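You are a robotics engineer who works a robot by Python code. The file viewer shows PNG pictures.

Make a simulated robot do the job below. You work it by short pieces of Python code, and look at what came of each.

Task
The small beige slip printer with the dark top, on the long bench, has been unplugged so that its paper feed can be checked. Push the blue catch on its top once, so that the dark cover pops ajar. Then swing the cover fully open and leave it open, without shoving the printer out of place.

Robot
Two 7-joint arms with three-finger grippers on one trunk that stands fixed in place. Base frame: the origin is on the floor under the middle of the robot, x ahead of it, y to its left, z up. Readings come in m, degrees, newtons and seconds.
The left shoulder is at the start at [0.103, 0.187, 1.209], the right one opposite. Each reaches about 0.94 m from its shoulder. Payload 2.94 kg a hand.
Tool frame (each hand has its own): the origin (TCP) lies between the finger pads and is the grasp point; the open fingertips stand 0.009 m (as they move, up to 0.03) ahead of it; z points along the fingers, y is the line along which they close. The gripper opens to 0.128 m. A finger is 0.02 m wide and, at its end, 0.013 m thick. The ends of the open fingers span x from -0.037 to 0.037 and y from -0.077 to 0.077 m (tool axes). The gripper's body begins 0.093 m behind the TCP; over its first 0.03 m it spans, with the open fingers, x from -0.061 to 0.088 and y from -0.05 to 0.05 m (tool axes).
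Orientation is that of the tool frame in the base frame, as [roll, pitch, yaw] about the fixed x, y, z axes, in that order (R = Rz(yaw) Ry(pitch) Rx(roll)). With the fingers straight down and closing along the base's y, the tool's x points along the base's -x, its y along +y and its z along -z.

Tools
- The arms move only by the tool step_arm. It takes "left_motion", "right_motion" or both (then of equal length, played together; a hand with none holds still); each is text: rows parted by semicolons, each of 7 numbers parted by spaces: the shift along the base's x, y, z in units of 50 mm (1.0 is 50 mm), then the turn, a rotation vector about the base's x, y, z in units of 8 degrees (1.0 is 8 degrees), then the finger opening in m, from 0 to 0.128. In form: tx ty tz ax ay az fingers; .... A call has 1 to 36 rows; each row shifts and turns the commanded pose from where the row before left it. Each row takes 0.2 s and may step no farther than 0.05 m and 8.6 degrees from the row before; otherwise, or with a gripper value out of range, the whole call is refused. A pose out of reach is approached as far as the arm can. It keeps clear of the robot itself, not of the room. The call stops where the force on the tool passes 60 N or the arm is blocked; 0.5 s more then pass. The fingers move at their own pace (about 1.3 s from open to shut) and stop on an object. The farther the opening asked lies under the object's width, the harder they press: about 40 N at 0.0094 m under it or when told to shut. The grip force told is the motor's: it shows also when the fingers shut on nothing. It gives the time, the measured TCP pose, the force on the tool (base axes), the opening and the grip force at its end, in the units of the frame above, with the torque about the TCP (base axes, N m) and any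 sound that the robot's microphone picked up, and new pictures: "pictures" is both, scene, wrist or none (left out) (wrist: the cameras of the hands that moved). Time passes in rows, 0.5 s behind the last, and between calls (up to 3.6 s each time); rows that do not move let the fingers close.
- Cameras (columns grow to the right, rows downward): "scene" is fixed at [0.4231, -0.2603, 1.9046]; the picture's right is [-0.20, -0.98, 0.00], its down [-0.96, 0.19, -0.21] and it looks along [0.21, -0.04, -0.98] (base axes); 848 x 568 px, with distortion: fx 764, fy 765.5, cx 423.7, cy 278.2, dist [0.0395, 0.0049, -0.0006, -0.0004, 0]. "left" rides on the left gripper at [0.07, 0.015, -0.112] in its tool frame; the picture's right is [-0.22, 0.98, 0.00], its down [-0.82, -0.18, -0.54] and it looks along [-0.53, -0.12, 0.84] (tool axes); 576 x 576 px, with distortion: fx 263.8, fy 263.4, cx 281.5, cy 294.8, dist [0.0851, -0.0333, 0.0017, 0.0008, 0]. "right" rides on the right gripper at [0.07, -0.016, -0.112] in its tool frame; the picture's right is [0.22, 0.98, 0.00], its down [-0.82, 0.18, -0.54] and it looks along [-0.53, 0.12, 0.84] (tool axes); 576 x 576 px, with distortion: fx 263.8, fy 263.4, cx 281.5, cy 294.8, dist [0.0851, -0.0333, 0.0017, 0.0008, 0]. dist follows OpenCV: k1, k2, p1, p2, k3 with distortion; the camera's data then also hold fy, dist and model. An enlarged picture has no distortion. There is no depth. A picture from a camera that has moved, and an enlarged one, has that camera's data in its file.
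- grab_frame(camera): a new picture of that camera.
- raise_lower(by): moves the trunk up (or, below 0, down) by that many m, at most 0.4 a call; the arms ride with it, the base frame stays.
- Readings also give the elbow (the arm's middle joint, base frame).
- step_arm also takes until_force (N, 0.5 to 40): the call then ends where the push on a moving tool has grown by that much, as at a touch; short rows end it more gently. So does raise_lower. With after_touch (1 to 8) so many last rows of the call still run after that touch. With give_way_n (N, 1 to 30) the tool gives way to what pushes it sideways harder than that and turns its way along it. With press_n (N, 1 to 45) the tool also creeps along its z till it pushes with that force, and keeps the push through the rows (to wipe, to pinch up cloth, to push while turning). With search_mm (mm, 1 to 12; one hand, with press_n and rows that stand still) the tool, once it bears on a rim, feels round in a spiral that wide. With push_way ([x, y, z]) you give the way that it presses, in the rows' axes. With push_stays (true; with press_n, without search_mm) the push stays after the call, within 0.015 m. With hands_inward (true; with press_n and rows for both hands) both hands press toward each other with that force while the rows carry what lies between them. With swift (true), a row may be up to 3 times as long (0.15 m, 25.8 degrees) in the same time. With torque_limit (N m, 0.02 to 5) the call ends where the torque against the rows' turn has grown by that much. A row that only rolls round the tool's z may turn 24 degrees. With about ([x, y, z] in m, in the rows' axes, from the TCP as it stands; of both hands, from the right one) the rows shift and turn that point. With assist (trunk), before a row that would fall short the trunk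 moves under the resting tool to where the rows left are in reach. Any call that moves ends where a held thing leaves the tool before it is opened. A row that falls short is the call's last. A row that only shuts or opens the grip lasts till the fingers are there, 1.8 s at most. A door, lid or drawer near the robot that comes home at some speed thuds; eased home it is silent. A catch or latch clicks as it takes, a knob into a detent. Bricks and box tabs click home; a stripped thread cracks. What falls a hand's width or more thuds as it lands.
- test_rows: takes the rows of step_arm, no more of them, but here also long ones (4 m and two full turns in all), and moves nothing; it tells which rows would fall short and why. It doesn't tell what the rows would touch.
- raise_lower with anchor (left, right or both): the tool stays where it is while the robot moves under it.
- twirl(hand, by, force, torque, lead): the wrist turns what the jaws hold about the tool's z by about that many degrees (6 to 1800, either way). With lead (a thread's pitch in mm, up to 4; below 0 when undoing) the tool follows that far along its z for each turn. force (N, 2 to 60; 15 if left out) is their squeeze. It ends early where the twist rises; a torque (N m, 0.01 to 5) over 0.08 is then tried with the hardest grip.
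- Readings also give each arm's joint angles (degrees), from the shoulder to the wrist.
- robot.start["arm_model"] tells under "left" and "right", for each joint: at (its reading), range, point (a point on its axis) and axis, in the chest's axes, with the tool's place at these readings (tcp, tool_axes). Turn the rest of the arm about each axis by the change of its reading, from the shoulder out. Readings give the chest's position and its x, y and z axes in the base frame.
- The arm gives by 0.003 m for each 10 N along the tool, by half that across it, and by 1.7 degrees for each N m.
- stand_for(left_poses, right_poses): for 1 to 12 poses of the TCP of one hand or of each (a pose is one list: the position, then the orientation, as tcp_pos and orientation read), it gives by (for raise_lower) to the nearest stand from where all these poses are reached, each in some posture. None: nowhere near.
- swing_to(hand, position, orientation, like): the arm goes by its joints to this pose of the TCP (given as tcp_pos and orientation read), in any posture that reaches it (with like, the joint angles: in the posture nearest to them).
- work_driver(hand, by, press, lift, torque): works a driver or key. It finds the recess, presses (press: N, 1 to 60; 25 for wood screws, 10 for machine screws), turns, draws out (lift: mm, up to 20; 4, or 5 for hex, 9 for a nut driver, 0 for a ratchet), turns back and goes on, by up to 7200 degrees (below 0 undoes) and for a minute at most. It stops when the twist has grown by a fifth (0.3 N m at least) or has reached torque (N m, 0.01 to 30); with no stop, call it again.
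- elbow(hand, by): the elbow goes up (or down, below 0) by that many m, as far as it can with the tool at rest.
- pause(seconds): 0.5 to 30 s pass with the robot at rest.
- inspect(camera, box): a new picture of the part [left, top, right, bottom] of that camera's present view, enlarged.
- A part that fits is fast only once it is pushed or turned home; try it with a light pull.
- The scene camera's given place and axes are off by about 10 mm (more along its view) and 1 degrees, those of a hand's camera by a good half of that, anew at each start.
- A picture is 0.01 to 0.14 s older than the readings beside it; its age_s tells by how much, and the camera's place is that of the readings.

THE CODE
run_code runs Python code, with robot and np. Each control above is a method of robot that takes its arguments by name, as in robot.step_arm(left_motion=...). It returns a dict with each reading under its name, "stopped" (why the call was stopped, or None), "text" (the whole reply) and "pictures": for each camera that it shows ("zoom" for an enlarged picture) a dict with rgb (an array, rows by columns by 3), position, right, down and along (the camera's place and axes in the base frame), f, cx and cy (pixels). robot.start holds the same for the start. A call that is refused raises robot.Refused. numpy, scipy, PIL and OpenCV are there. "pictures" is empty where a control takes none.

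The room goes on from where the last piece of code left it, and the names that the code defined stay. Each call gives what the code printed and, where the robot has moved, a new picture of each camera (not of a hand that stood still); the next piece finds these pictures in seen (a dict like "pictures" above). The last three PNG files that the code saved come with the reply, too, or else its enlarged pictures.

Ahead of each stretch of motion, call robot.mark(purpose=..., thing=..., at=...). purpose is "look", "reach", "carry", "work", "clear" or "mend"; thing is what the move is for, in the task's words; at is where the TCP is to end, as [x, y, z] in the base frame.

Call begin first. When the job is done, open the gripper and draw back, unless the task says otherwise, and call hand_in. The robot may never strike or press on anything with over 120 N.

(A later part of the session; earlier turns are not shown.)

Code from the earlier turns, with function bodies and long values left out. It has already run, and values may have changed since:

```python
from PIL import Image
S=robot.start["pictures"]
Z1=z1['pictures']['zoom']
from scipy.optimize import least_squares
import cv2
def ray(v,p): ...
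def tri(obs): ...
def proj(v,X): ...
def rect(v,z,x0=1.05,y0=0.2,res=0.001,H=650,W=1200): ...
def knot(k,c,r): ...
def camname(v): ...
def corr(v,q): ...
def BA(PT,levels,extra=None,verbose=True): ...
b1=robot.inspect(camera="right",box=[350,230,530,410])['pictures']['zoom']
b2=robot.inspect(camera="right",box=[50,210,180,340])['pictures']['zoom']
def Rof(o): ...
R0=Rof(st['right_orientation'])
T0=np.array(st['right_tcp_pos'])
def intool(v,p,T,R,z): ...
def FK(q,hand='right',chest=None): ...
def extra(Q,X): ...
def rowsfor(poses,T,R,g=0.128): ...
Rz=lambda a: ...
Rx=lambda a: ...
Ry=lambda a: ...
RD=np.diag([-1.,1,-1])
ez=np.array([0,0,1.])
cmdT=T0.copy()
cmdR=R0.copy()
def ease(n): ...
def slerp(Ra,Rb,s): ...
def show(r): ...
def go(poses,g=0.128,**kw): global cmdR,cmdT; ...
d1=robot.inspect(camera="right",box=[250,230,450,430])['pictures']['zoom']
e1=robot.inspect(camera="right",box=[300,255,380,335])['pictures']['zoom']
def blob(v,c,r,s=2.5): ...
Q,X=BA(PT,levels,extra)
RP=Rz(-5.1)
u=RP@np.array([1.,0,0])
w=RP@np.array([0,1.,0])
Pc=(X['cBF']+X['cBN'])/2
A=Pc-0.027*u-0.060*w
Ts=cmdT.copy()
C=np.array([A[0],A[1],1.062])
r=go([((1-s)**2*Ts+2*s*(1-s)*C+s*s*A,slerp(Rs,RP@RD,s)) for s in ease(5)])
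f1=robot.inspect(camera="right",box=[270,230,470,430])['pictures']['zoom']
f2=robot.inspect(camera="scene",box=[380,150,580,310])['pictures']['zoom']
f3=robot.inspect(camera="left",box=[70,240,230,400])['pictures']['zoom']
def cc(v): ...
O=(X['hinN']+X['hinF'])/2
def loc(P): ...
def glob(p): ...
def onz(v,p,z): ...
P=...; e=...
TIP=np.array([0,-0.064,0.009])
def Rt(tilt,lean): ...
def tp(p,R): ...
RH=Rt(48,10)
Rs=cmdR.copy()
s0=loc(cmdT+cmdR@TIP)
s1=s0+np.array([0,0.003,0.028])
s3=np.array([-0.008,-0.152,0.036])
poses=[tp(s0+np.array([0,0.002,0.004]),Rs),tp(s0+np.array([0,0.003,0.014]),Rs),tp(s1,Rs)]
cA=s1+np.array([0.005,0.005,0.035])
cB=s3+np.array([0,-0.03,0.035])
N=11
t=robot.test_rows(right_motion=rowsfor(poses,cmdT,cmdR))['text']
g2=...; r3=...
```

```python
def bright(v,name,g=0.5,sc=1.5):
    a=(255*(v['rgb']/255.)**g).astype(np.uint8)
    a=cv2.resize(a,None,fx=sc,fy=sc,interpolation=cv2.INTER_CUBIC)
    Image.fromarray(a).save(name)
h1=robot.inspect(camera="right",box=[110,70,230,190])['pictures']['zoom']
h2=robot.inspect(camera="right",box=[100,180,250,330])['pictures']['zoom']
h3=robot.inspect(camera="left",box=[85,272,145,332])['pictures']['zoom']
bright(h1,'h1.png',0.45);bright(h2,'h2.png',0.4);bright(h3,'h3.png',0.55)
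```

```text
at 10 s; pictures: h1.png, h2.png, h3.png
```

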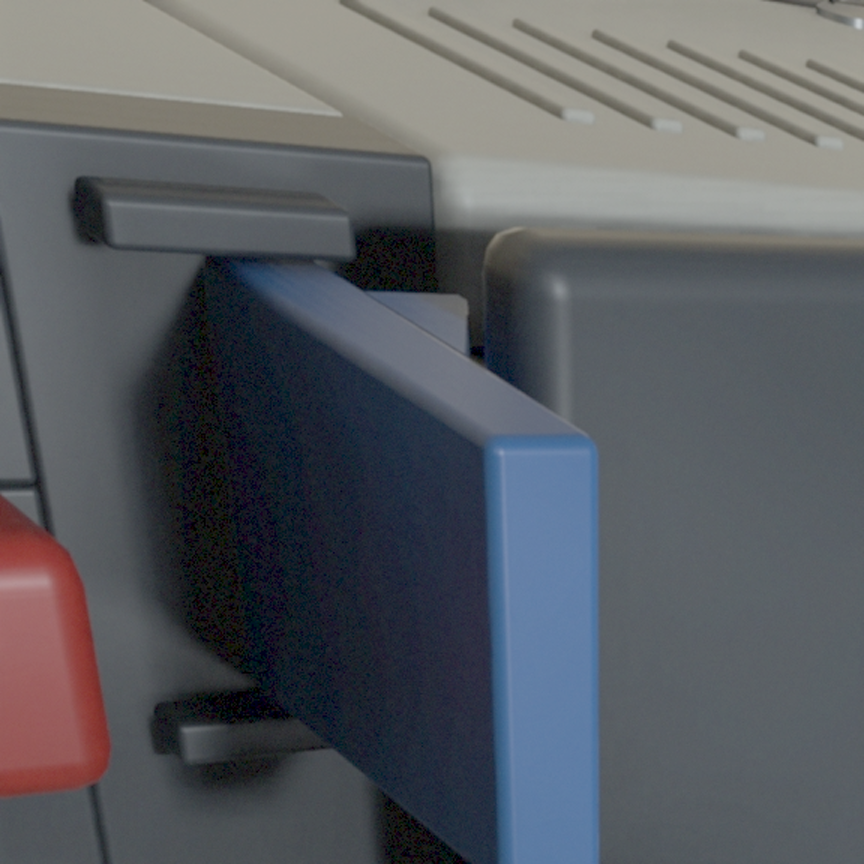

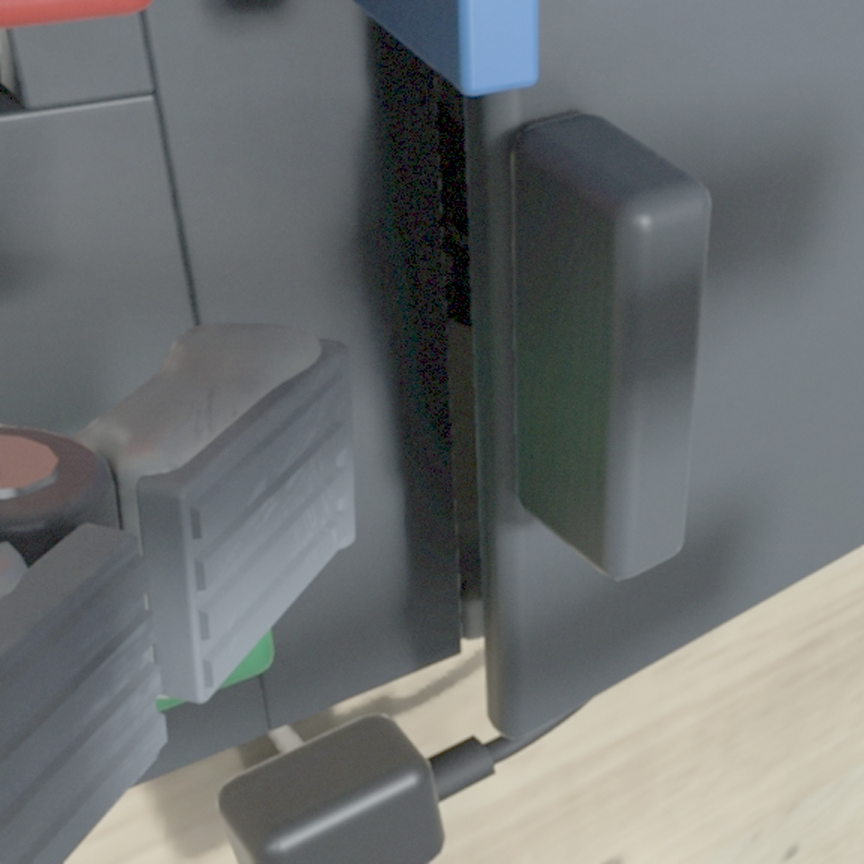

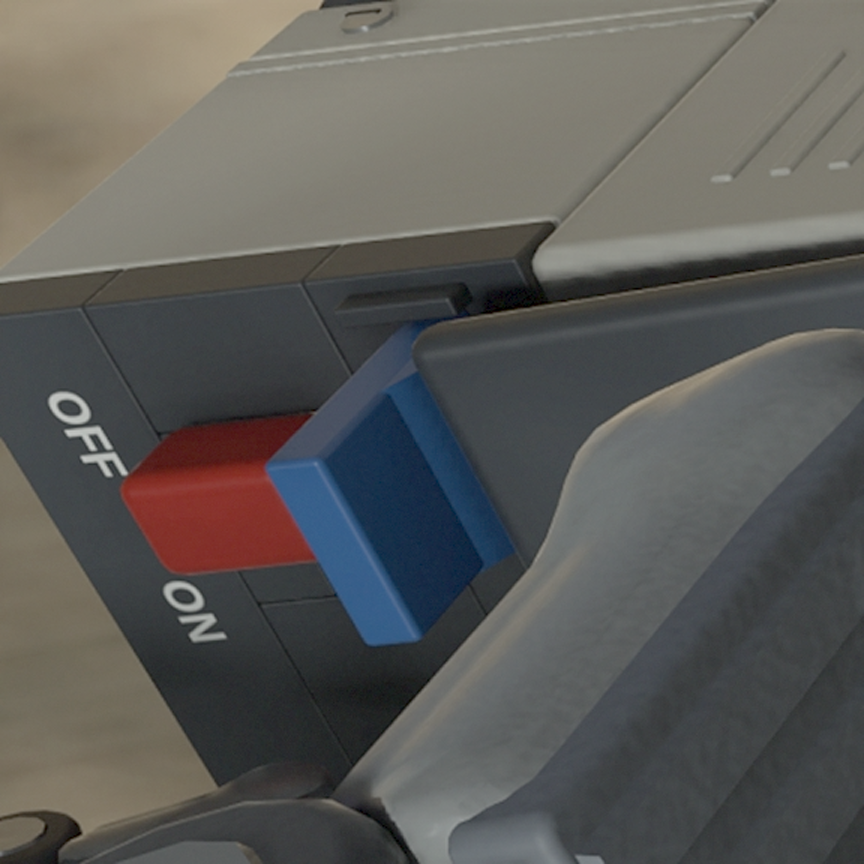

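```python
def onu(v,p,uu):
    o,d=ray(cc(v),p);o=loc(o);d=RP.T@d;return o+d*(uu-o[0])/d[0]
def onzl(v,p,z):
    o,d=ray(cc(v),p);o=loc(o);d=RP.T@d;return o+d*(z-o[2])/d[2]
k=1/1.5
print('cam',loc(cc(h1)['position'])*1000)
for n,ob in {'covFN':[(h1,(555*k,285*k)),(g2,(515,441)),(h3,(420*k,352*k))],
 'cFN':[(h1,(490*k,440*k)),(g2,(559,413)),(h3,(268*k,464*k))],
 'cBN':[(h1,(595*k,440*k)),(g2,(538,415)),(h3,(322*k,461*k))],
 'deckBN':[(h1,(431*k,158*k)),(h3,(521*k,259*k)),(e1,(416,112))],
 'ribFN':[(h2,(640*k,215*k)),(g2,(497,297))],
 }.items():
    P,e=tri([(cc(v),p) for v,p in ob]);print(n,(loc(P)*1000).round(1),e)
print('deck back far',onzl(h2,(460*k,652*k),-0.0053)*1000,onzl(h2,(447*k,330*k),-0.0053)*1000,onzl(h1,(431*k,158*k),-0.0053)*1000)
print('seam',onzl(h2,(155*k,95*k),-0.0053)*1000,onzl(h2,(272*k,728*k),-0.0053)*1000)
print('cover far corner',onu(h2,(490*k,722*k),0.070)*1000,onu(h2,(512*k,738*k),0.070)*1000)
print('cover near corner',onu(h1,(486*k,255*k),-0.069)*1000,onu(h1,(515*k,228*k),-0.070)*1000,onu(h1,(555*k,285*k),-0.069)*1000)
print('rib',onu(h2,(513*k,140*k),-0.024)*1000,onu(h2,(625*k,210*k),-0.024)*1000,onu(h2,(708*k,190*k),-0.024)*1000,onu(h2,(585*k,113*k),-0.024)*1000)
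T3=np.array(r3['right_tcp_pos']);R3=Rof(r3['right_orientation'])
print('tip',loc(T3+R3@TIP)*1000)
def intoolx(v,p,T,R,x):
    o,d=ray(corr(v,Q[1]),p);o=R.T@(o-T);d=R.T@d
    return o+d*(x-o[0])/d[0]
for p in [(484,133),(474,128),(458,126),(440,119),(400,115),(362,117),(350,124),(338,150),(270,203),(358,240),(320,235),(200,222),(105,235)]:
    print(p,(intoolx(b2,p,T0,R0,0.010)*1000).round(1))
for p in [(240,51),(250,49),(280,53),(305,63),(325,77),(334,97),(385,135),(345,145),(430,160)]:
    print(p,(intoolx(b1,p,T0,R0,0.0365)*1000).round(1))
```

```text
cam [-101.35403969 -201.69140003  149.01970074]
covFN [ -68.6 -122.7   17.5] [np.float64(1.1), np.float64(1.0), np.float64(1.0)]
cFN [ -64.  -136.2   32.6] [np.float64(0.8), np.float64(1.2), np.float64(0.9)]
cBN [ -63.9 -129.3   32.7] [np.float64(0.6), np.float64(1.0), np.float64(0.7)]
deckBN [ -69.4 -120.1   -3.8] [np.float64(1.7), np.float64(0.3), np.float64(1.8)]
ribFN [ -23.7 -120.8   37.9] [np.float64(0.6), np.float64(0.6)]
deck back far [  72.44367326 -117.7977862    -5.3       ] [  15.49949625 -117.36412669   -5.3       ] [ -69.09269298 -117.42382702   -5.3       ]
seam [ -20.19194105 -146.84893707   -5.3       ] [  72.30599536 -146.26882754   -5.3       ]
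cover far corner [  70.        -122.7915074   11.3237644] [  70.         -121.92447875   15.61077046]
cover near corner [ -69.         -126.31647453   17.09020509] [ -70.         -122.9890399    14.86424255] [ -69.         -124.99276873   22.70001773]
rib [ -24.         -123.54376971   20.61370524] [ -24.         -121.1249808    36.13874172] [ -24.         -111.28157403   36.00384308] [ -24.         -113.67903259   18.13292976]
tip [  -7.39562357 -151.8878347    37.64428404]
(484, 133) [ 10.  -64.    9.5]
(474, 128) [ 10.  -65.4  10.2]
(458, 126) [ 10.  -67.1   9.9]
(440, 119) [ 10.  -69.4  10.7]
(400, 115) [ 10.  -73.4   9.7]
(362, 117) [ 10.  -76.4   7.2]
(350, 124) [ 10.  -76.7   5. ]
(338, 150) [ 10.  -75.   -1.4]
(270, 203) [ 10.  -75.1 -14.6]
(358, 240) [ 10.  -65.3 -18.1]
(320, 235) [ 10.  -68.6 -18.5]
(200, 222) [ 10.  -78.4 -20.3]
(105, 235) [ 10.  -83.5 -25.2]
(240, 51) [36.5 63.9  9.1]
(250, 49) [36.5 66.8 11.5]
(280, 53) [36.5 72.8 13.1]
(305, 63) [36.5 76.1 10.7]
(325, 77) [36.5 76.8  5.7]
(334, 97) [36.5 73.4 -3. ]
(385, 135) [ 36.5  74.7 -14.2]
(345, 145) [ 36.5  64.6 -21.1]
(430, 160) [ 36.5  77.7 -19.8]
at 10 s; pictures: none, as the robot has not moved
```

```python
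i1=robot.inspect(camera="right",box=[0,60,240,300])['pictures']['zoom']
i2=robot.inspect(camera="right",box=[170,200,350,380])['pictures']['zoom']
i3=robot.inspect(camera="right",box=[200,0,380,180])['pictures']['zoom']
print(loc(cc(i1)['position'])*1000)
def over(v,name,names,g=0.5,sc=1.5,f=cc):
    a=(255*(v['rgb']/255.)**g).astype(np.uint8)
    a=cv2.resize(a,None,fx=sc,fy=sc,interpolation=cv2.INTER_CUBIC)
    for n in names:
        p=proj(f(v),X[n])[0]*sc
        if 0<p[0]<a.shape[1] and 0<p[1]<a.shape[0]:
            cv2.circle(a,tuple(int(x) for x in p),2,(255,255,0),-1);cv2.putText(a,n,(int(p[0])+4,int(p[1])-4),0,0.4,(255,255,0))
            print(name,n,p.round())
    Image.fromarray(a).save(name)
nm=[n for n in X if not n.startswith(('cov','grip'))]
over(i1,'i1.png',nm);over(i2,'i2.png',nm);over(i3,'i3.png',nm)
```

```text
[-101.35403969 -201.69140003  149.01970074]
i1.png botBN [839.  36.]
i1.png cBF [673. 470.]
i1.png cFF [628. 478.]
i1.png cFN [615. 254.]
i1.png cBN [667. 253.]
i1.png tongueN [604. 180.]
i1.png screwB [803.  36.]
i1.png seam1 [11. 60.]
i1.png seam2 [347.  91.]
i2.png hinF [541. 260.]
i2.png k6 [167. 630.]
i2.png k7 [169. 664.]
i2.png k8 [585. 182.]
i2.png k12 [322. 613.]
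i2.png roll [825. 287.]
i3.png botBN [166. 335.]
i3.png screwB [119. 334.]
i3.png hinN [572. 533.]
at 10 s; pictures: i1.png, i2.png, i3.png
```

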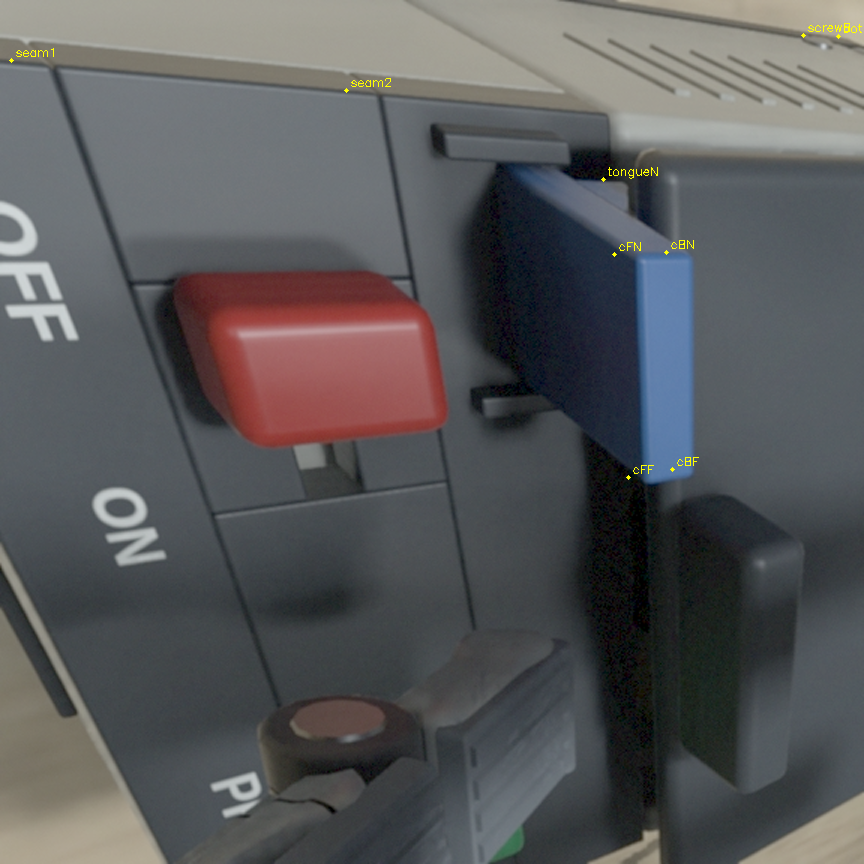

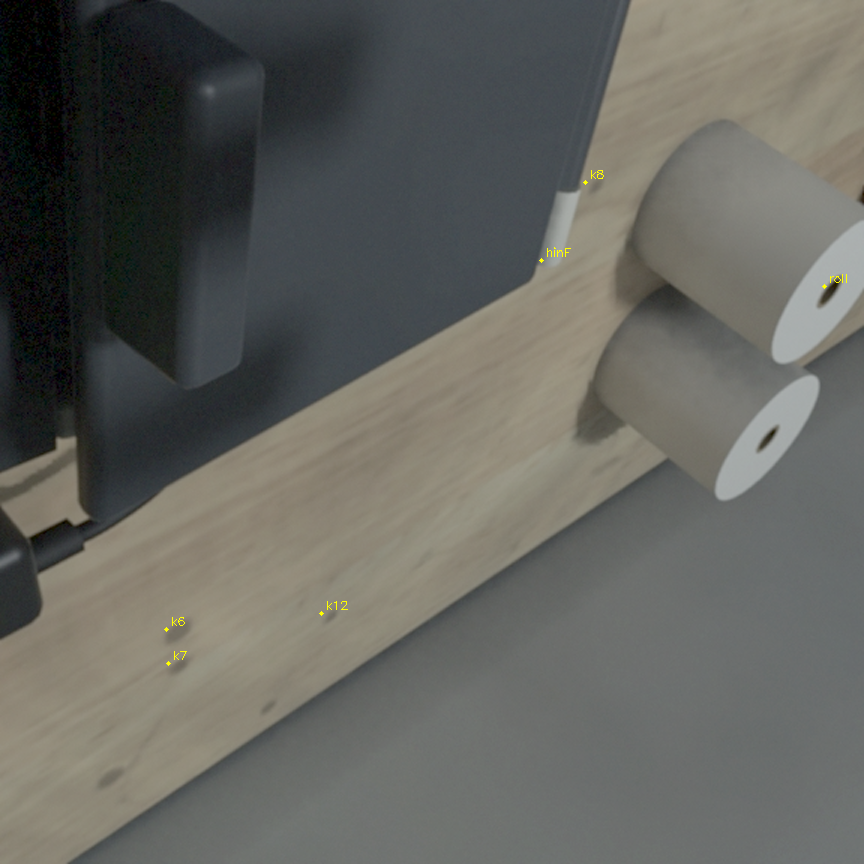

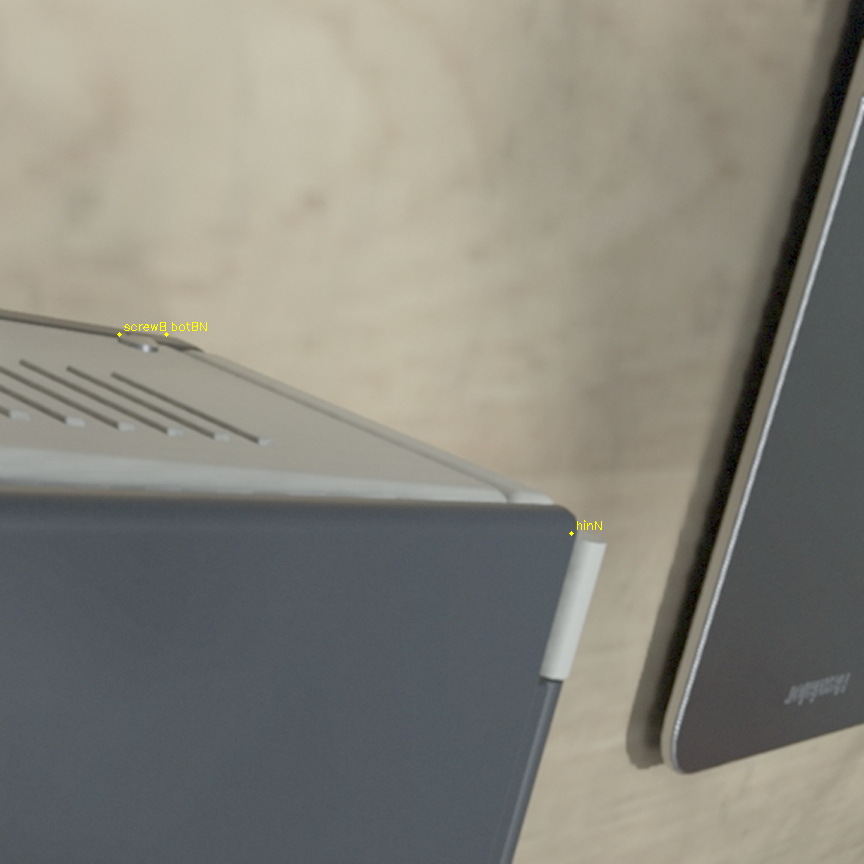

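```python
obs3=[('seam1',i1,(54*k,67*k),1.5),('seam2',i1,(381*k,96*k),1.5),('cFN',i1,(639*k,256*k),5),('cBN',i1,(691*k,255*k),5),('cFF',i1,(645*k,481*k),5),('cBF',i1,(691*k,474*k),5),
('hinF',i2,(552*k,264*k),3),('k6',i2,(177*k,632*k),2),('k7',i2,(179*k,665*k),2),('k12',i2,(331*k,616*k),2),('k8',i2,(596*k,186*k),2),('roll',i2,(829*k,293*k),2),('hinN',i3,(593*k,543*k),4),('screwB',i3,(138*k,344*k),3)]
def pnp(obs,prior=np.zeros(6),sp=0.004,sr=0.7):
    def res(q):
        r=[]
        for n,v,p,s in obs: r+=list((proj(corr(cc(v),q),X[n])[0]-p)/s)
        return np.r_[r,(q-prior)[:3]/sp,(q-prior)[3:]/np.radians(sr)]
    s=least_squares(res,prior,x_scale=0.001)
    print((s.x[:3]*1000).round(1),np.degrees(s.x[3:]).round(2),s.fun.round(1))
    return s.x
q3=pnp(obs3)
def truept(v,q,P):
    a=cc(v);b=corr(a,q)
    Ra=np.c_[a['right'],a['down'],a['along']];Rb=np.c_[b['right'],b['down'],b['along']]
    return b['position']+Rb@Ra.T@(P-a['position'])
print('tip true',loc(truept(i1,q3,T3+R3@TIP))*1000,'read',loc(T3+R3@TIP)*1000)
c3_=lambda v:corr(cc(v),q3)
def onu2(v,p,uu):
    o,d=ray(v,p);o=loc(o);d=RP.T@d;return (o+d*(uu-o[0])/d[0])*1000
for n,ob in {'covFN':[(c3_(h1),(555*k,285*k)),(cc(g2),(515,441)),(cc(h3),(420*k,352*k))],
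 'cFN':[(c3_(h1),(490*k,440*k)),(cc(g2),(559,413)),(cc(h3),(268*k,464*k))],
 'deckBN':[(c3_(h1),(431*k,158*k)),(cc(h3),(521*k,259*k)),(cc(e1),(416,112))],
 'ribFN':[(c3_(h2),(640*k,215*k)),(cc(g2),(497,297))],
 }.items():
    P,e=tri(ob);print(n,(loc(P)*1000).round(1),e)
print('cover far corner',onu2(c3_(h2),(490*k,722*k),0.070),onu2(c3_(h2),(512*k,738*k),0.070),'deck',onu2(c3_(h2),(460*k,652*k),0.070))
print('cover near',onu2(c3_(h1),(486*k,255*k),-0.069),onu2(c3_(h1),(515*k,228*k),-0.070))
print('rib',[onu2(c3_(h2),(a*k,b*k),-0.024).round(1) for a,b in [(513,140),(625,210),(708,190),(585,113)]])
# angle from scene: rib far/back corner before and now
def rotc(p,a): return Rx(-a)@p
for nme,p0,p1,z0 in [('ribBF',(457,180),(455,169),0.021),('ribBN',(474,322),(473,314),0.003),('cornerFN',(514,450),(518,444),0.0)]:
    P0=onzl(Z1,p0,z0)
    A_=np.arange(0,12,0.1);er=[np.linalg.norm(proj(cc(g2),glob(rotc(P0,a)))[0]-p1) for a in A_]
    print(nme,(P0*1000).round(1),A_[np.argmin(er)],min(er))
```

```text
[-2.   0.9 -1.2] [ 0.27 -0.16 -0.2 ] [ 0.3 -0.1 -0.9  0.3  0.4  0.2  0.2  0.2  0.8 -0.3  0.5 -0.4  0.4 -0.3
 -0.3 -0.1 -0.4  0.2 -0.5 -0.1 -0.5  0.3  1.3 -0.3 -0.7 -0.3  0.5  0.
 -0.5  0.2 -0.3  0.4 -0.2 -0.3]
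tip true [  -7.4827959  -154.65315805   36.8806293 ] read [  -7.39562357 -151.8878347    37.64428404]
covFN [ -67.9 -124.    14.9] [np.float64(0.5), np.float64(0.3), np.float64(0.2)]
cFN [ -63.3 -137.5   30.2] [np.float64(0.2), np.float64(0.3), np.float64(0.2)]
deckBN [ -69.  -121.1   -5.4] [np.float64(0.5), np.float64(0.2), np.float64(0.4)]
ribFN [ -22.4 -121.5   34.2] [np.float64(0.2), np.float64(0.2)]
cover far corner [  70.         -125.36464083   10.03981935] [  70.         -124.47649084   14.3330874 ] deck [  70.         -121.6026617    -4.49146635]
cover near [ -69.         -128.87853082   15.43281024] [ -70.         -125.49044998   13.08393244]
rib [array([ -24. , -126.2,   19.4]), array([ -24. , -123.8,   35. ]), array([ -24. , -113.9,   34.7]), array([ -24. , -116.3,   16.8])]
ribBF [  24.3 -115.2   21. ] 5.7 2.5922279152599277
ribBN [ -22.1 -117.2    3. ] 5.4 2.2745856540538862
cornerFN [ -68.2 -125.7    0. ] 4.7 1.4812269414664168
at 10 s; pictures: none, as the robot has not moved
```

```python
off=np.array([0.0005,-0.0027,0.0005])
def tpt(p,R=None): return tp(np.array(p)/1000-off,RH if R is None else R)
way=[(-7.3,-153.5,35),(-7,-150.5,30.5),(-6.6,-146.5,24),(-6.3,-142.5,17.5),(-6,-138.5,12),(-6,-135,8.5),(-6,-131.5,6.6),(-6,-128,6.0),(-6,-125,6.0),(-6,-123,6.0)]
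poses=[tpt(p) for p in way]
t=robot.test_rows(right_motion=rowsfor(poses,cmdT,cmdR))['text'];print(t)
if t.startswith('every'):
    robot.mark(purpose="reach",thing="dark cover",at=poses[-1][0].tolist())
    r4=go(poses,until_force=4)
    T4=np.array(r4['right_tcp_pos']);R4=Rof(r4['right_orientation']);print('read tip',loc(T4+R4@TIP)*1000)
    j1=robot.inspect(camera="right",box=[0,20,300,320])['pictures']['zoom']
    j2=robot.inspect(camera="right",box=[90,190,230,330])['pictures']['zoom']
    j3=robot.inspect(camera="left",box=[70,240,230,400])['pictures']['zoom']
    over(j1,'j1.png',nm,f=c3_);bright(j2,'j2.png',0.4);bright(j3,'j3.png',0.6,1)
```

```text
every row is in reach
clock: 12.7
left_tcp_pos: [0.4794, -0.0912, 1.3092]
left_orientation: [-180.0, 0.1, 180.0]
left_wrist_force: [0.7, 0.0, -0.5]
left_torque: [0.01, 0.01, 0.04]
left_finger_gap: 0.128
left_grasp_force: 0.2
left_joint angles: [144.8, 38.5, -60.8, 79.7, -63.6, 115.1, -96.4]
left_elbow: [0.4187, 0.2011, 1.3906]
right_tcp_pos: [0.6637, -0.3818, 1.0618]
right_orientation: [131.7, 6.9, 167.5]
right_wrist_force: [-0.7, -0.5, 1.3]
right_torque: [-0.07, 0.01, 0.01]
right_finger_gap: 0.1282
right_grasp_force: 0.8
right_joint angles: [-62.3, 131.3, 74.6, 54.1, 164.4, -74.7, -10.3]
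right_elbow: [0.2843, -0.4794, 1.2687]
right joints allow a turn about the tool's z of: [180.0, -160.0]
trunk travel left (down, up): [-0.4, 0.147]
chest position: [0.0557, 0.0008, 1.1925]
chest axes: [[0.8762, 0.0, -0.482], [0.0, 1.0, 0.0], [0.482, 0.0, 0.8762]]
read tip [  -7.43351206 -120.37669676    6.41753475]
j1.png botBN [664. 174.]
j1.png cBF [477. 625.]
j1.png cFF [429. 638.]
j1.png cFN [398. 427.]
j1.png cBN [458. 421.]
j1.png tongueN [406. 334.]
j1.png screwB [630. 175.]
j1.png seam2 [117. 250.]
j1.png hinF [820. 747.]
j1.png k8 [847. 666.]
at 13 s; pictures: scene, right, j1.png, j2.png, j3.png
```

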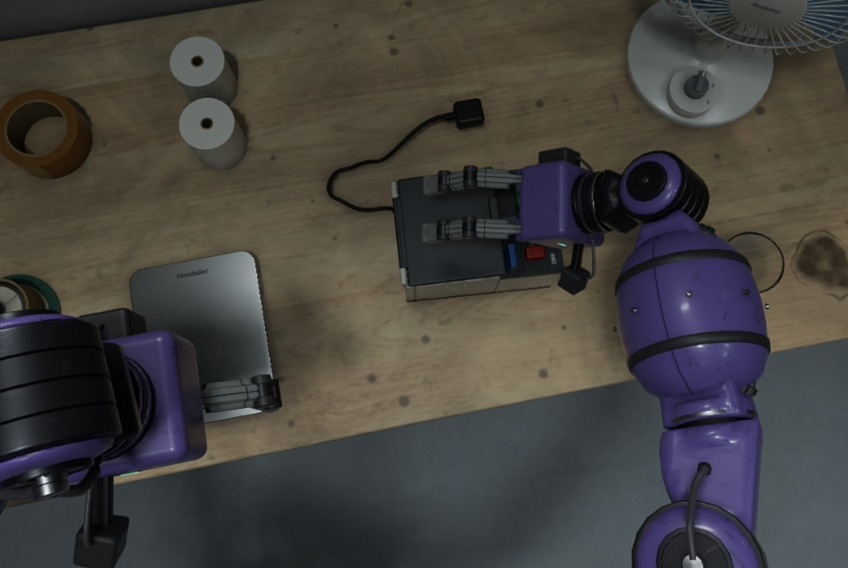

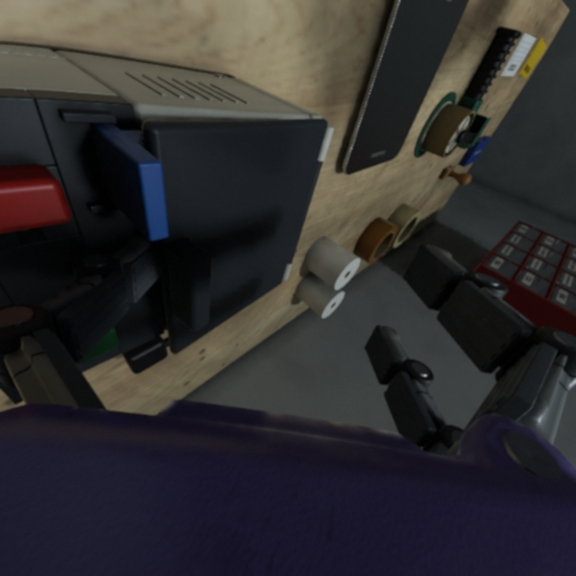

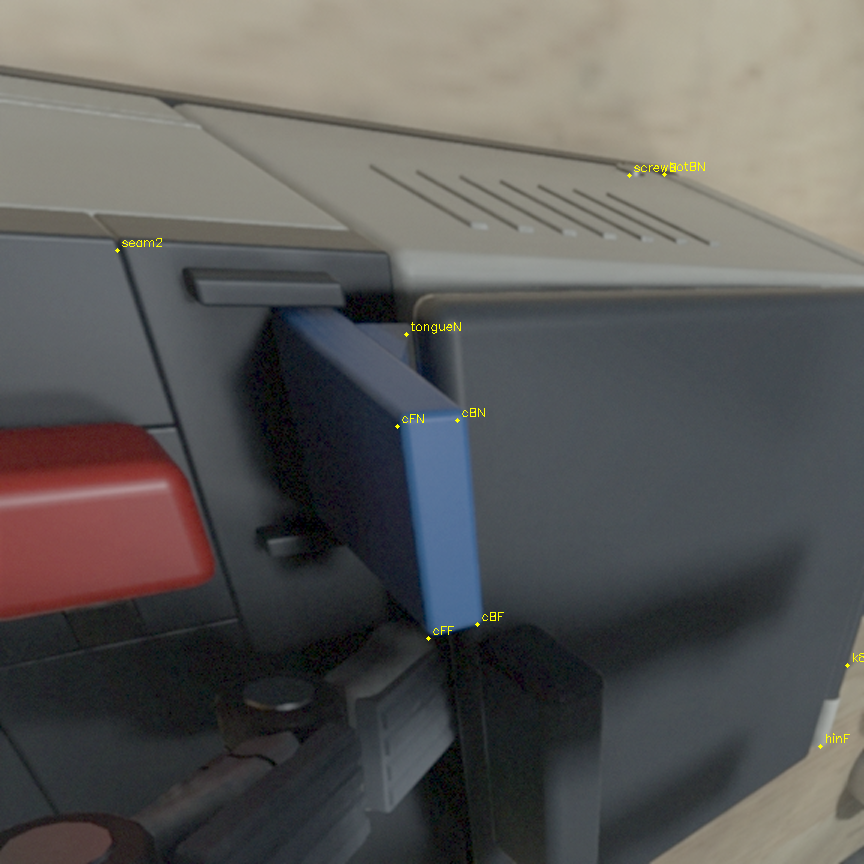

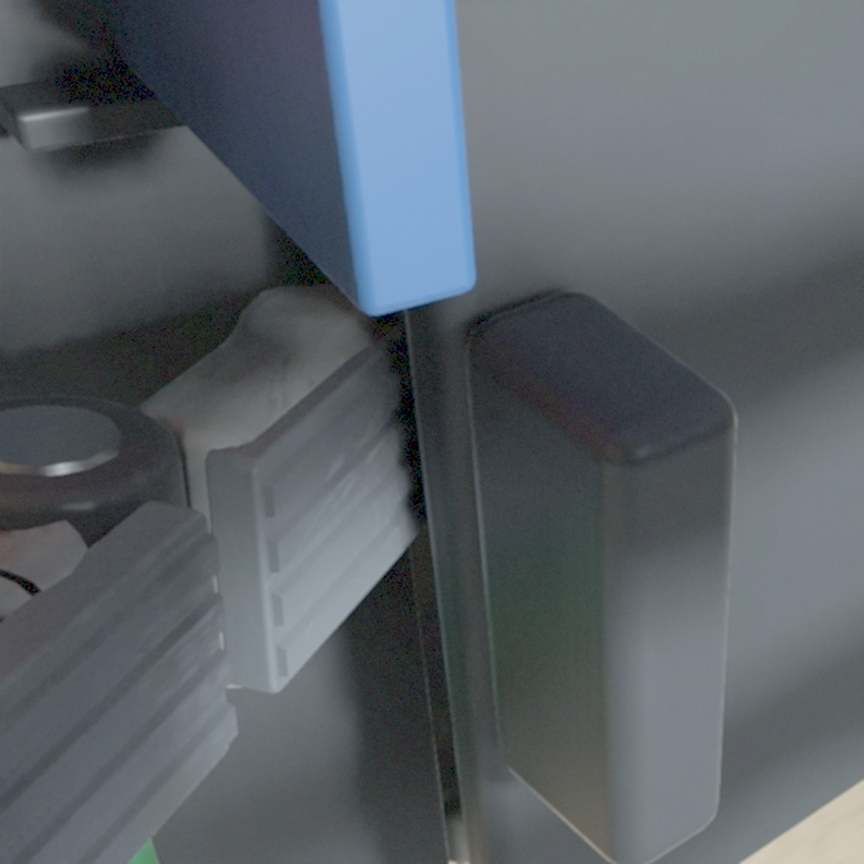

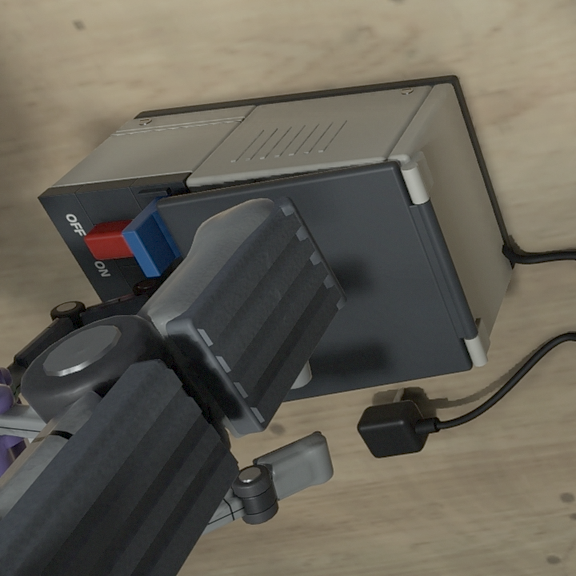

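```python
def rad(a): return np.interp(a,[2.8,9,19,32,47,60,120],[123.1,121.5,119,114,109,108,108])
def arc(a): return (-6,-rad(a)*np.cos(np.radians(a)),rad(a)*np.sin(np.radians(a)))
al=[4.5,6.5]+list(np.linspace(8.8,89,34))
poses=[tpt(arc(a)) for a in al]
t=robot.test_rows(right_motion=rowsfor(poses,cmdT,cmdR))['text'];print(t)
if t.startswith('every'):
    robot.mark(purpose="work",thing="dark cover",at=poses[-1][0].tolist())
    r5=go(poses,until_force=6)
    T5=np.array(r5['right_tcp_pos']);R5=Rof(r5['right_orientation']);print('read tip',loc(T5+R5@TIP)*1000)
    k2=robot.inspect(camera="scene",box=[340,110,600,320])['pictures']['zoom']
    k3=robot.inspect(camera="left",box=[60,230,260,430])['pictures']['zoom']
```

```text
every row is in reach
clock: 15.4
left_tcp_pos: [0.4795, -0.0916, 1.3092]
left_orientation: [-180.0, 0.1, 180.0]
left_wrist_force: [-0.2, -0.9, 0.7]
left_torque: [0.03, 0.02, 0.02]
left_finger_gap: 0.128
left_grasp_force: 0.0
left_joint angles: [144.8, 38.5, -60.8, 79.7, -63.6, 115.1, -96.4]
left_elbow: [0.4187, 0.2011, 1.3906]
right_tcp_pos: [0.6652, -0.3692, 1.1013]
right_orientation: [132.3, 6.7, 167.6]
right_wrist_force: [-0.5, -0.4, -1.3]
right_torque: [0.01, -0.02, 0.0]
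right_finger_gap: 0.1282
right_grasp_force: 0.5
right_joint angles: [-56.5, 130.4, 74.3, 56.0, 161.3, -75.8, -4.7]
right_elbow: [0.2753, -0.4781, 1.2831]
right joints allow a turn about the tool's z of: [170.0, -170.0]
trunk travel left (down, up): [-0.401, 0.146]
chest position: [0.0558, 0.0004, 1.1925]
chest axes: [[0.8761, 0.0001, -0.4821], [0.0, 1.0, 0.0002], [0.4821, -0.0002, 0.8761]]
stopped in row 11 (right hand): the force on the tool changed by as much as was asked; the commanded pose now lies on the row's line, as far along as the tool got
read tip [  -7.29597061 -108.21734314   46.27114024]
at 15 s; pictures: scene, right, 072_zoom.png, 073_zoom.png
```

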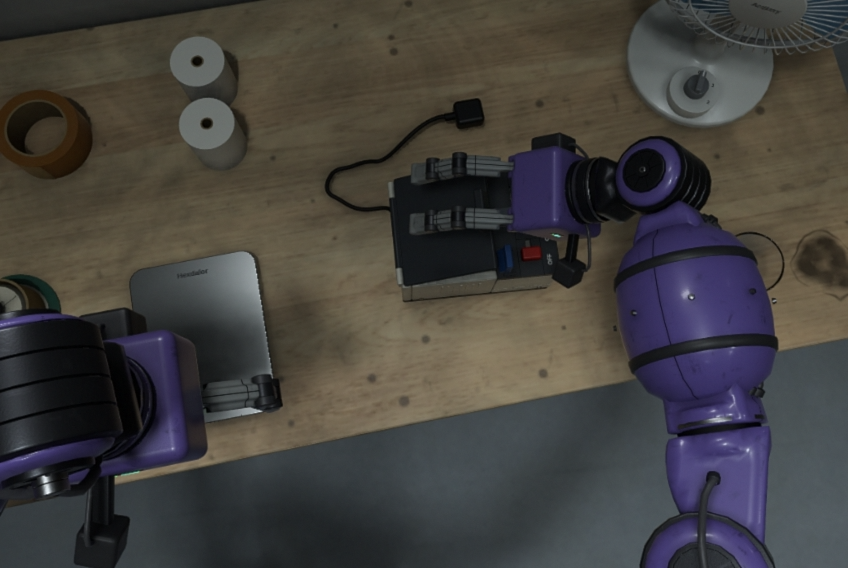

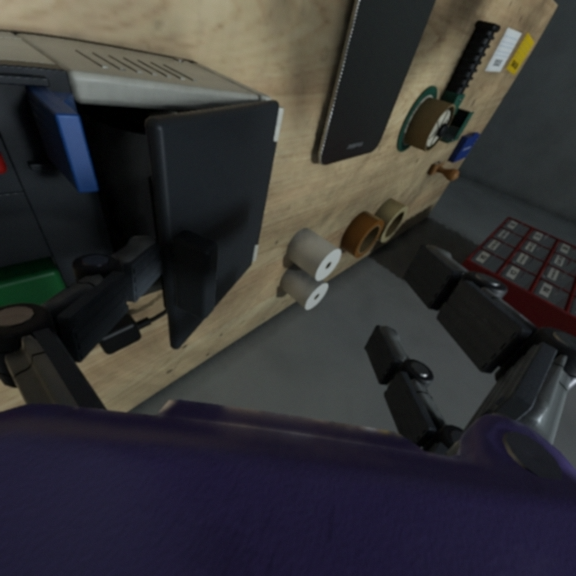

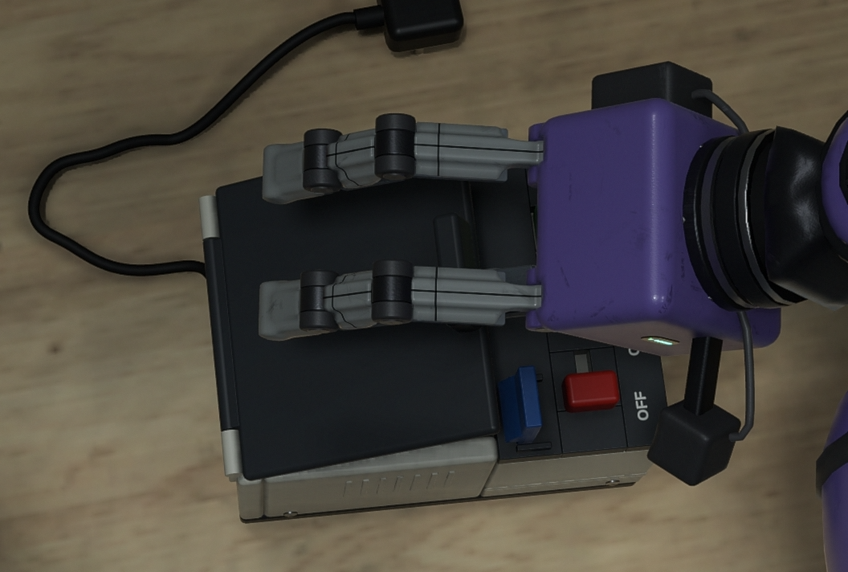

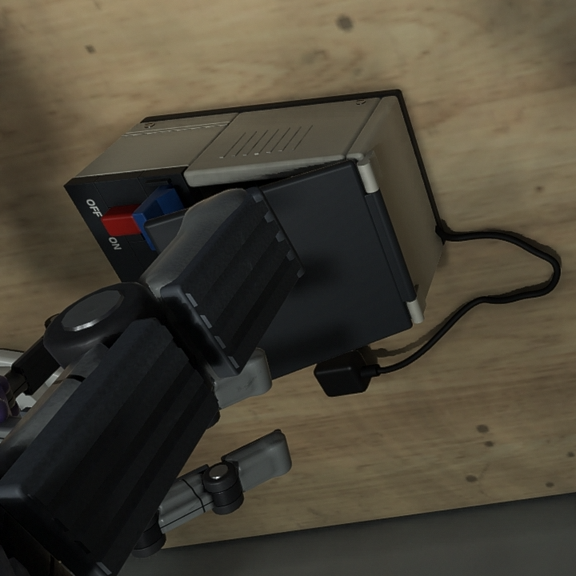

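```python
l1=robot.inspect(camera="scene",box=[380,150,580,310])['pictures']['zoom']
l2=robot.inspect(camera="right",box=[100,200,220,320])['pictures']['zoom']
l3=robot.inspect(camera="right",box=[0,40,320,360])['pictures']['zoom']
def match(va,vb,p,h=22,s=45):
    a=cv2.cvtColor(va['rgb'],cv2.COLOR_RGB2GRAY);b=cv2.cvtColor(vb['rgb'],cv2.COLOR_RGB2GRAY)
    b=cv2.copyMakeBorder(b,100,100,100,100,cv2.BORDER_REPLICATE)
    c,r=p;m=cv2.matchTemplate(b[100+r-h-s:100+r+h+s,100+c-h-s:100+c+h+s],a[r-h:r+h,c-h:c+h],cv2.TM_CCOEFF_NORMED)
    i,j=np.unravel_index(m.argmax(),m.shape);return (c+j-s,r+i-s),m.max()
def shiftrep(v):
    for n,p,z in [('OFF',(686,386),0.9967),('red',(620,365),1.012),('hinN',(150,450),1.003),('hinF',(117,140),1.003),('screwB',(226,531),0.918),('screwF',(647,487),0.918)]:
        p2,sc=match(Z1,v,p);print(n,p2,round(float(sc),2),((loc(onz(v,p2,z))-loc(onz(Z1,p,z)))*1000).round(1))
shiftrep(l1)
bright(l1,'l1.png',0.7,1);bright(l2,'l2.png',0.4);bright(l3,'l3.png',0.45)
```

```text
OFF (np.int64(673), np.int64(389)) 0.96 [-0.6  4.7  0. ]
red (np.int64(608), np.int64(368)) 0.97 [-0.6  4.3  0. ]
hinN (np.int64(135), np.int64(454)) 0.98 [-0.9  5.3 -0. ]
hinF (np.int64(104), np.int64(142)) 0.98 [-0.3  4.6  0. ]
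screwB (np.int64(213), np.int64(532)) 0.96 [0.1 4.9 0. ]
screwF (np.int64(635), np.int64(490)) 0.98 [-0.7  4.7  0. ]
at 15 s; pictures: l1.png, l2.png, l3.png
```

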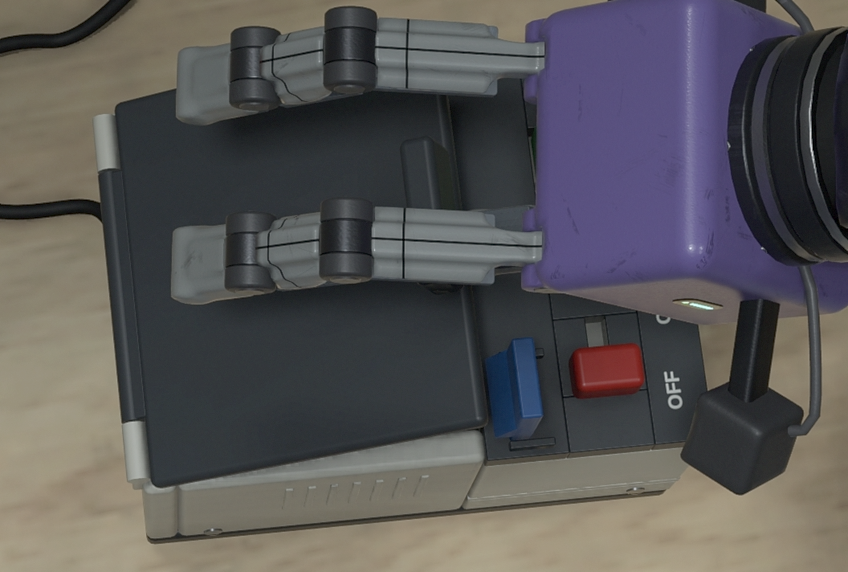

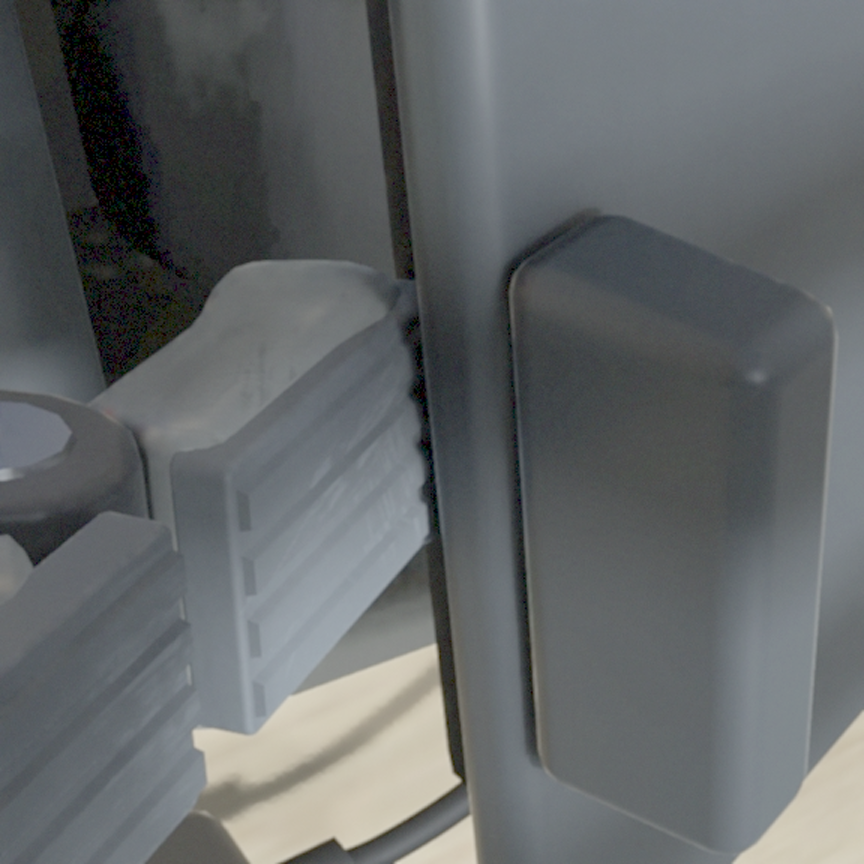

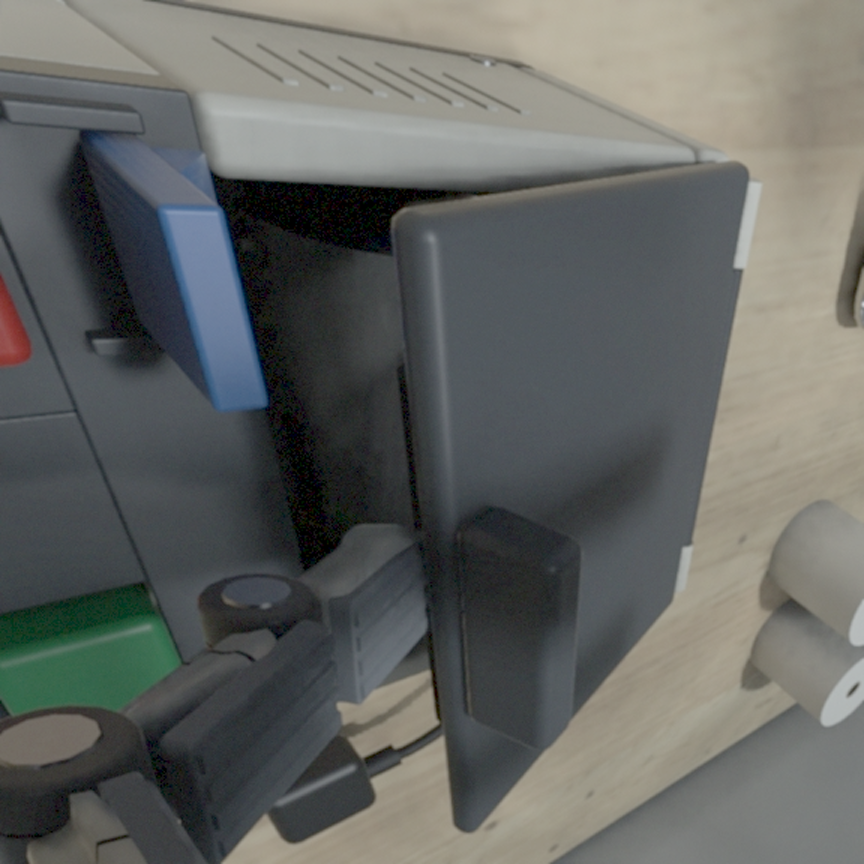

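```python
X0=dict(X);O0=O.copy()
sh=RP@np.array([-0.0005,0.0047,0])
for n in X:
    if not (n.startswith('k') or n=='roll'): X[n]=X0[n]+sh
O=O0+sh
X['deckBN']=glob(np.array([-69.0,-121.1,-5.4])/1000)
obs5=[('deckBN',l3,(191*k,93*k),2),('cFN',l3,(163*k,208*k),2),('cBN',l3,(222*k,206*k),2),('cFF',l3,(217*k,409*k),2),('cBF',l3,(267*k,405*k),2),('hinN',l3,(753*k,183*k),2),('hinF',l3,(681*k,591*k),2),('screwB',l3,(482*k,61*k),2),('k8',l3,(742*k,540*k),1),('roll',l3,(854*k,688*k),1),('k6',l3,(491*k,826*k),1),('k7',l3,(492*k,847*k),1),('k12',l3,(588*k,795*k),1)]
q5=pnp(obs5,q3)
c5=lambda v:corr(cc(v),q5)
tip5=loc(truept(l3,q5,T5+R5@TIP))*1000;print('tip true',tip5,np.hypot(*tip5[1:]),np.degrees(np.arctan2(tip5[2],-tip5[1])),'read',loc(T5+R5@TIP)*1000)
for n,ob in {'covFN':[(c5(l3),(430*k,238*k)),(cc(l1),(479,425))],'ribFN':[(c5(l2),(757*k,377*k)),(cc(l1),(443,276))]}.items():
    P,e=tri(ob);print(n,(loc(P)*1000).round(1),e)
for h in (26,28,30,32,34,36,38,40):
    print(h,onu2(c5(l3),(399*k,368*k),-h/1000).round(1),onu2(c5(l2),(450*k,770*k),h/1000).round(1))
print('edge',onu2(c5(l3),(392*k,222*k),-0.068).round(1),onu2(c5(l3),(454*k,822*k),0.068).round(1))
print('cam',loc(c5(l3)['position'])*1000)
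# knuckle axis: centre of the inner end of the near knuckle in 3 views
for n,ob in {'knuckleN_in':[(c5(l3),(740*k,268*k)),(cc(l1),(133,422)),(cc(k3),(373,192))],'knuckleF_in':[(c5(l3),(686*k,546*k)),(cc(l1),(108,170)),(cc(k3),(414,301))]}.items():
    P,e=tri(ob);print(n,(loc(P)*1000).round(1),e)
m1=robot.inspect(camera="left",box=[170,275,220,325])['pictures']['zoom']
m2=robot.inspect(camera="scene",box=[375,250,435,310])['pictures']['zoom']
```

```text
[ 2.   4.5 -0.2] [ 2.42 -0.28 -1.67] [  3.5   2.7  -0.8  -1.5  -0.8   0.3  -1.4  -1.8  -1.9  -1.9   0.8   6.7
  -1.1   4.5   5.5   7.7  -0.3  15.5  20.8 -38.5  -9.2  -2.5  -8.1  -3.
  -4.5  12.6   1.    0.9   0.2   3.1  -0.2  -2.1]
tip true [  -7.60902798 -113.51546964   47.63597963] 123.10543611836577 22.765019244148462 read [  -6.79597061 -112.91734314   46.27114024]
covFN [ -68.4 -111.9   54.2] [np.float64(1.0), np.float64(1.0)]
ribFN [ -24.  -103.4   74.8] [np.float64(0.4), np.float64(0.4)]
26 [-26.  -94.4  -2.2] [  26.  -114.8   52. ]
28 [-28.  -96.3   2.4] [  28.  -114.1   50.2]
30 [-30.  -98.2   7.1] [  30.  -113.3   48.4]
32 [ -32.  -100.1   11.8] [  32.  -112.5   46.6]
34 [ -34.  -102.    16.4] [  34.  -111.8   44.8]
36 [ -36.  -103.9   21.1] [  36. -111.   43.]
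38 [ -38.  -105.8   25.7] [  38.  -110.2   41.2]
40 [ -40.  -107.7   30.4] [  40.  -109.5   39.4]
edge [ -68.  -115.3   50.5] [  68. -111.   50.]
cam [ -97.1461878  -161.93566518  163.60913329]
knuckleN_in [-46.3   0.3   1.6] [np.float64(3.7), np.float64(1.6), np.float64(2.3)]
knuckleF_in [45.9  1.1  0.9] [np.float64(3.8), np.float64(2.1), np.float64(2.6)]
at 15 s; pictures: 078_zoom.png, 079_zoom.png
```

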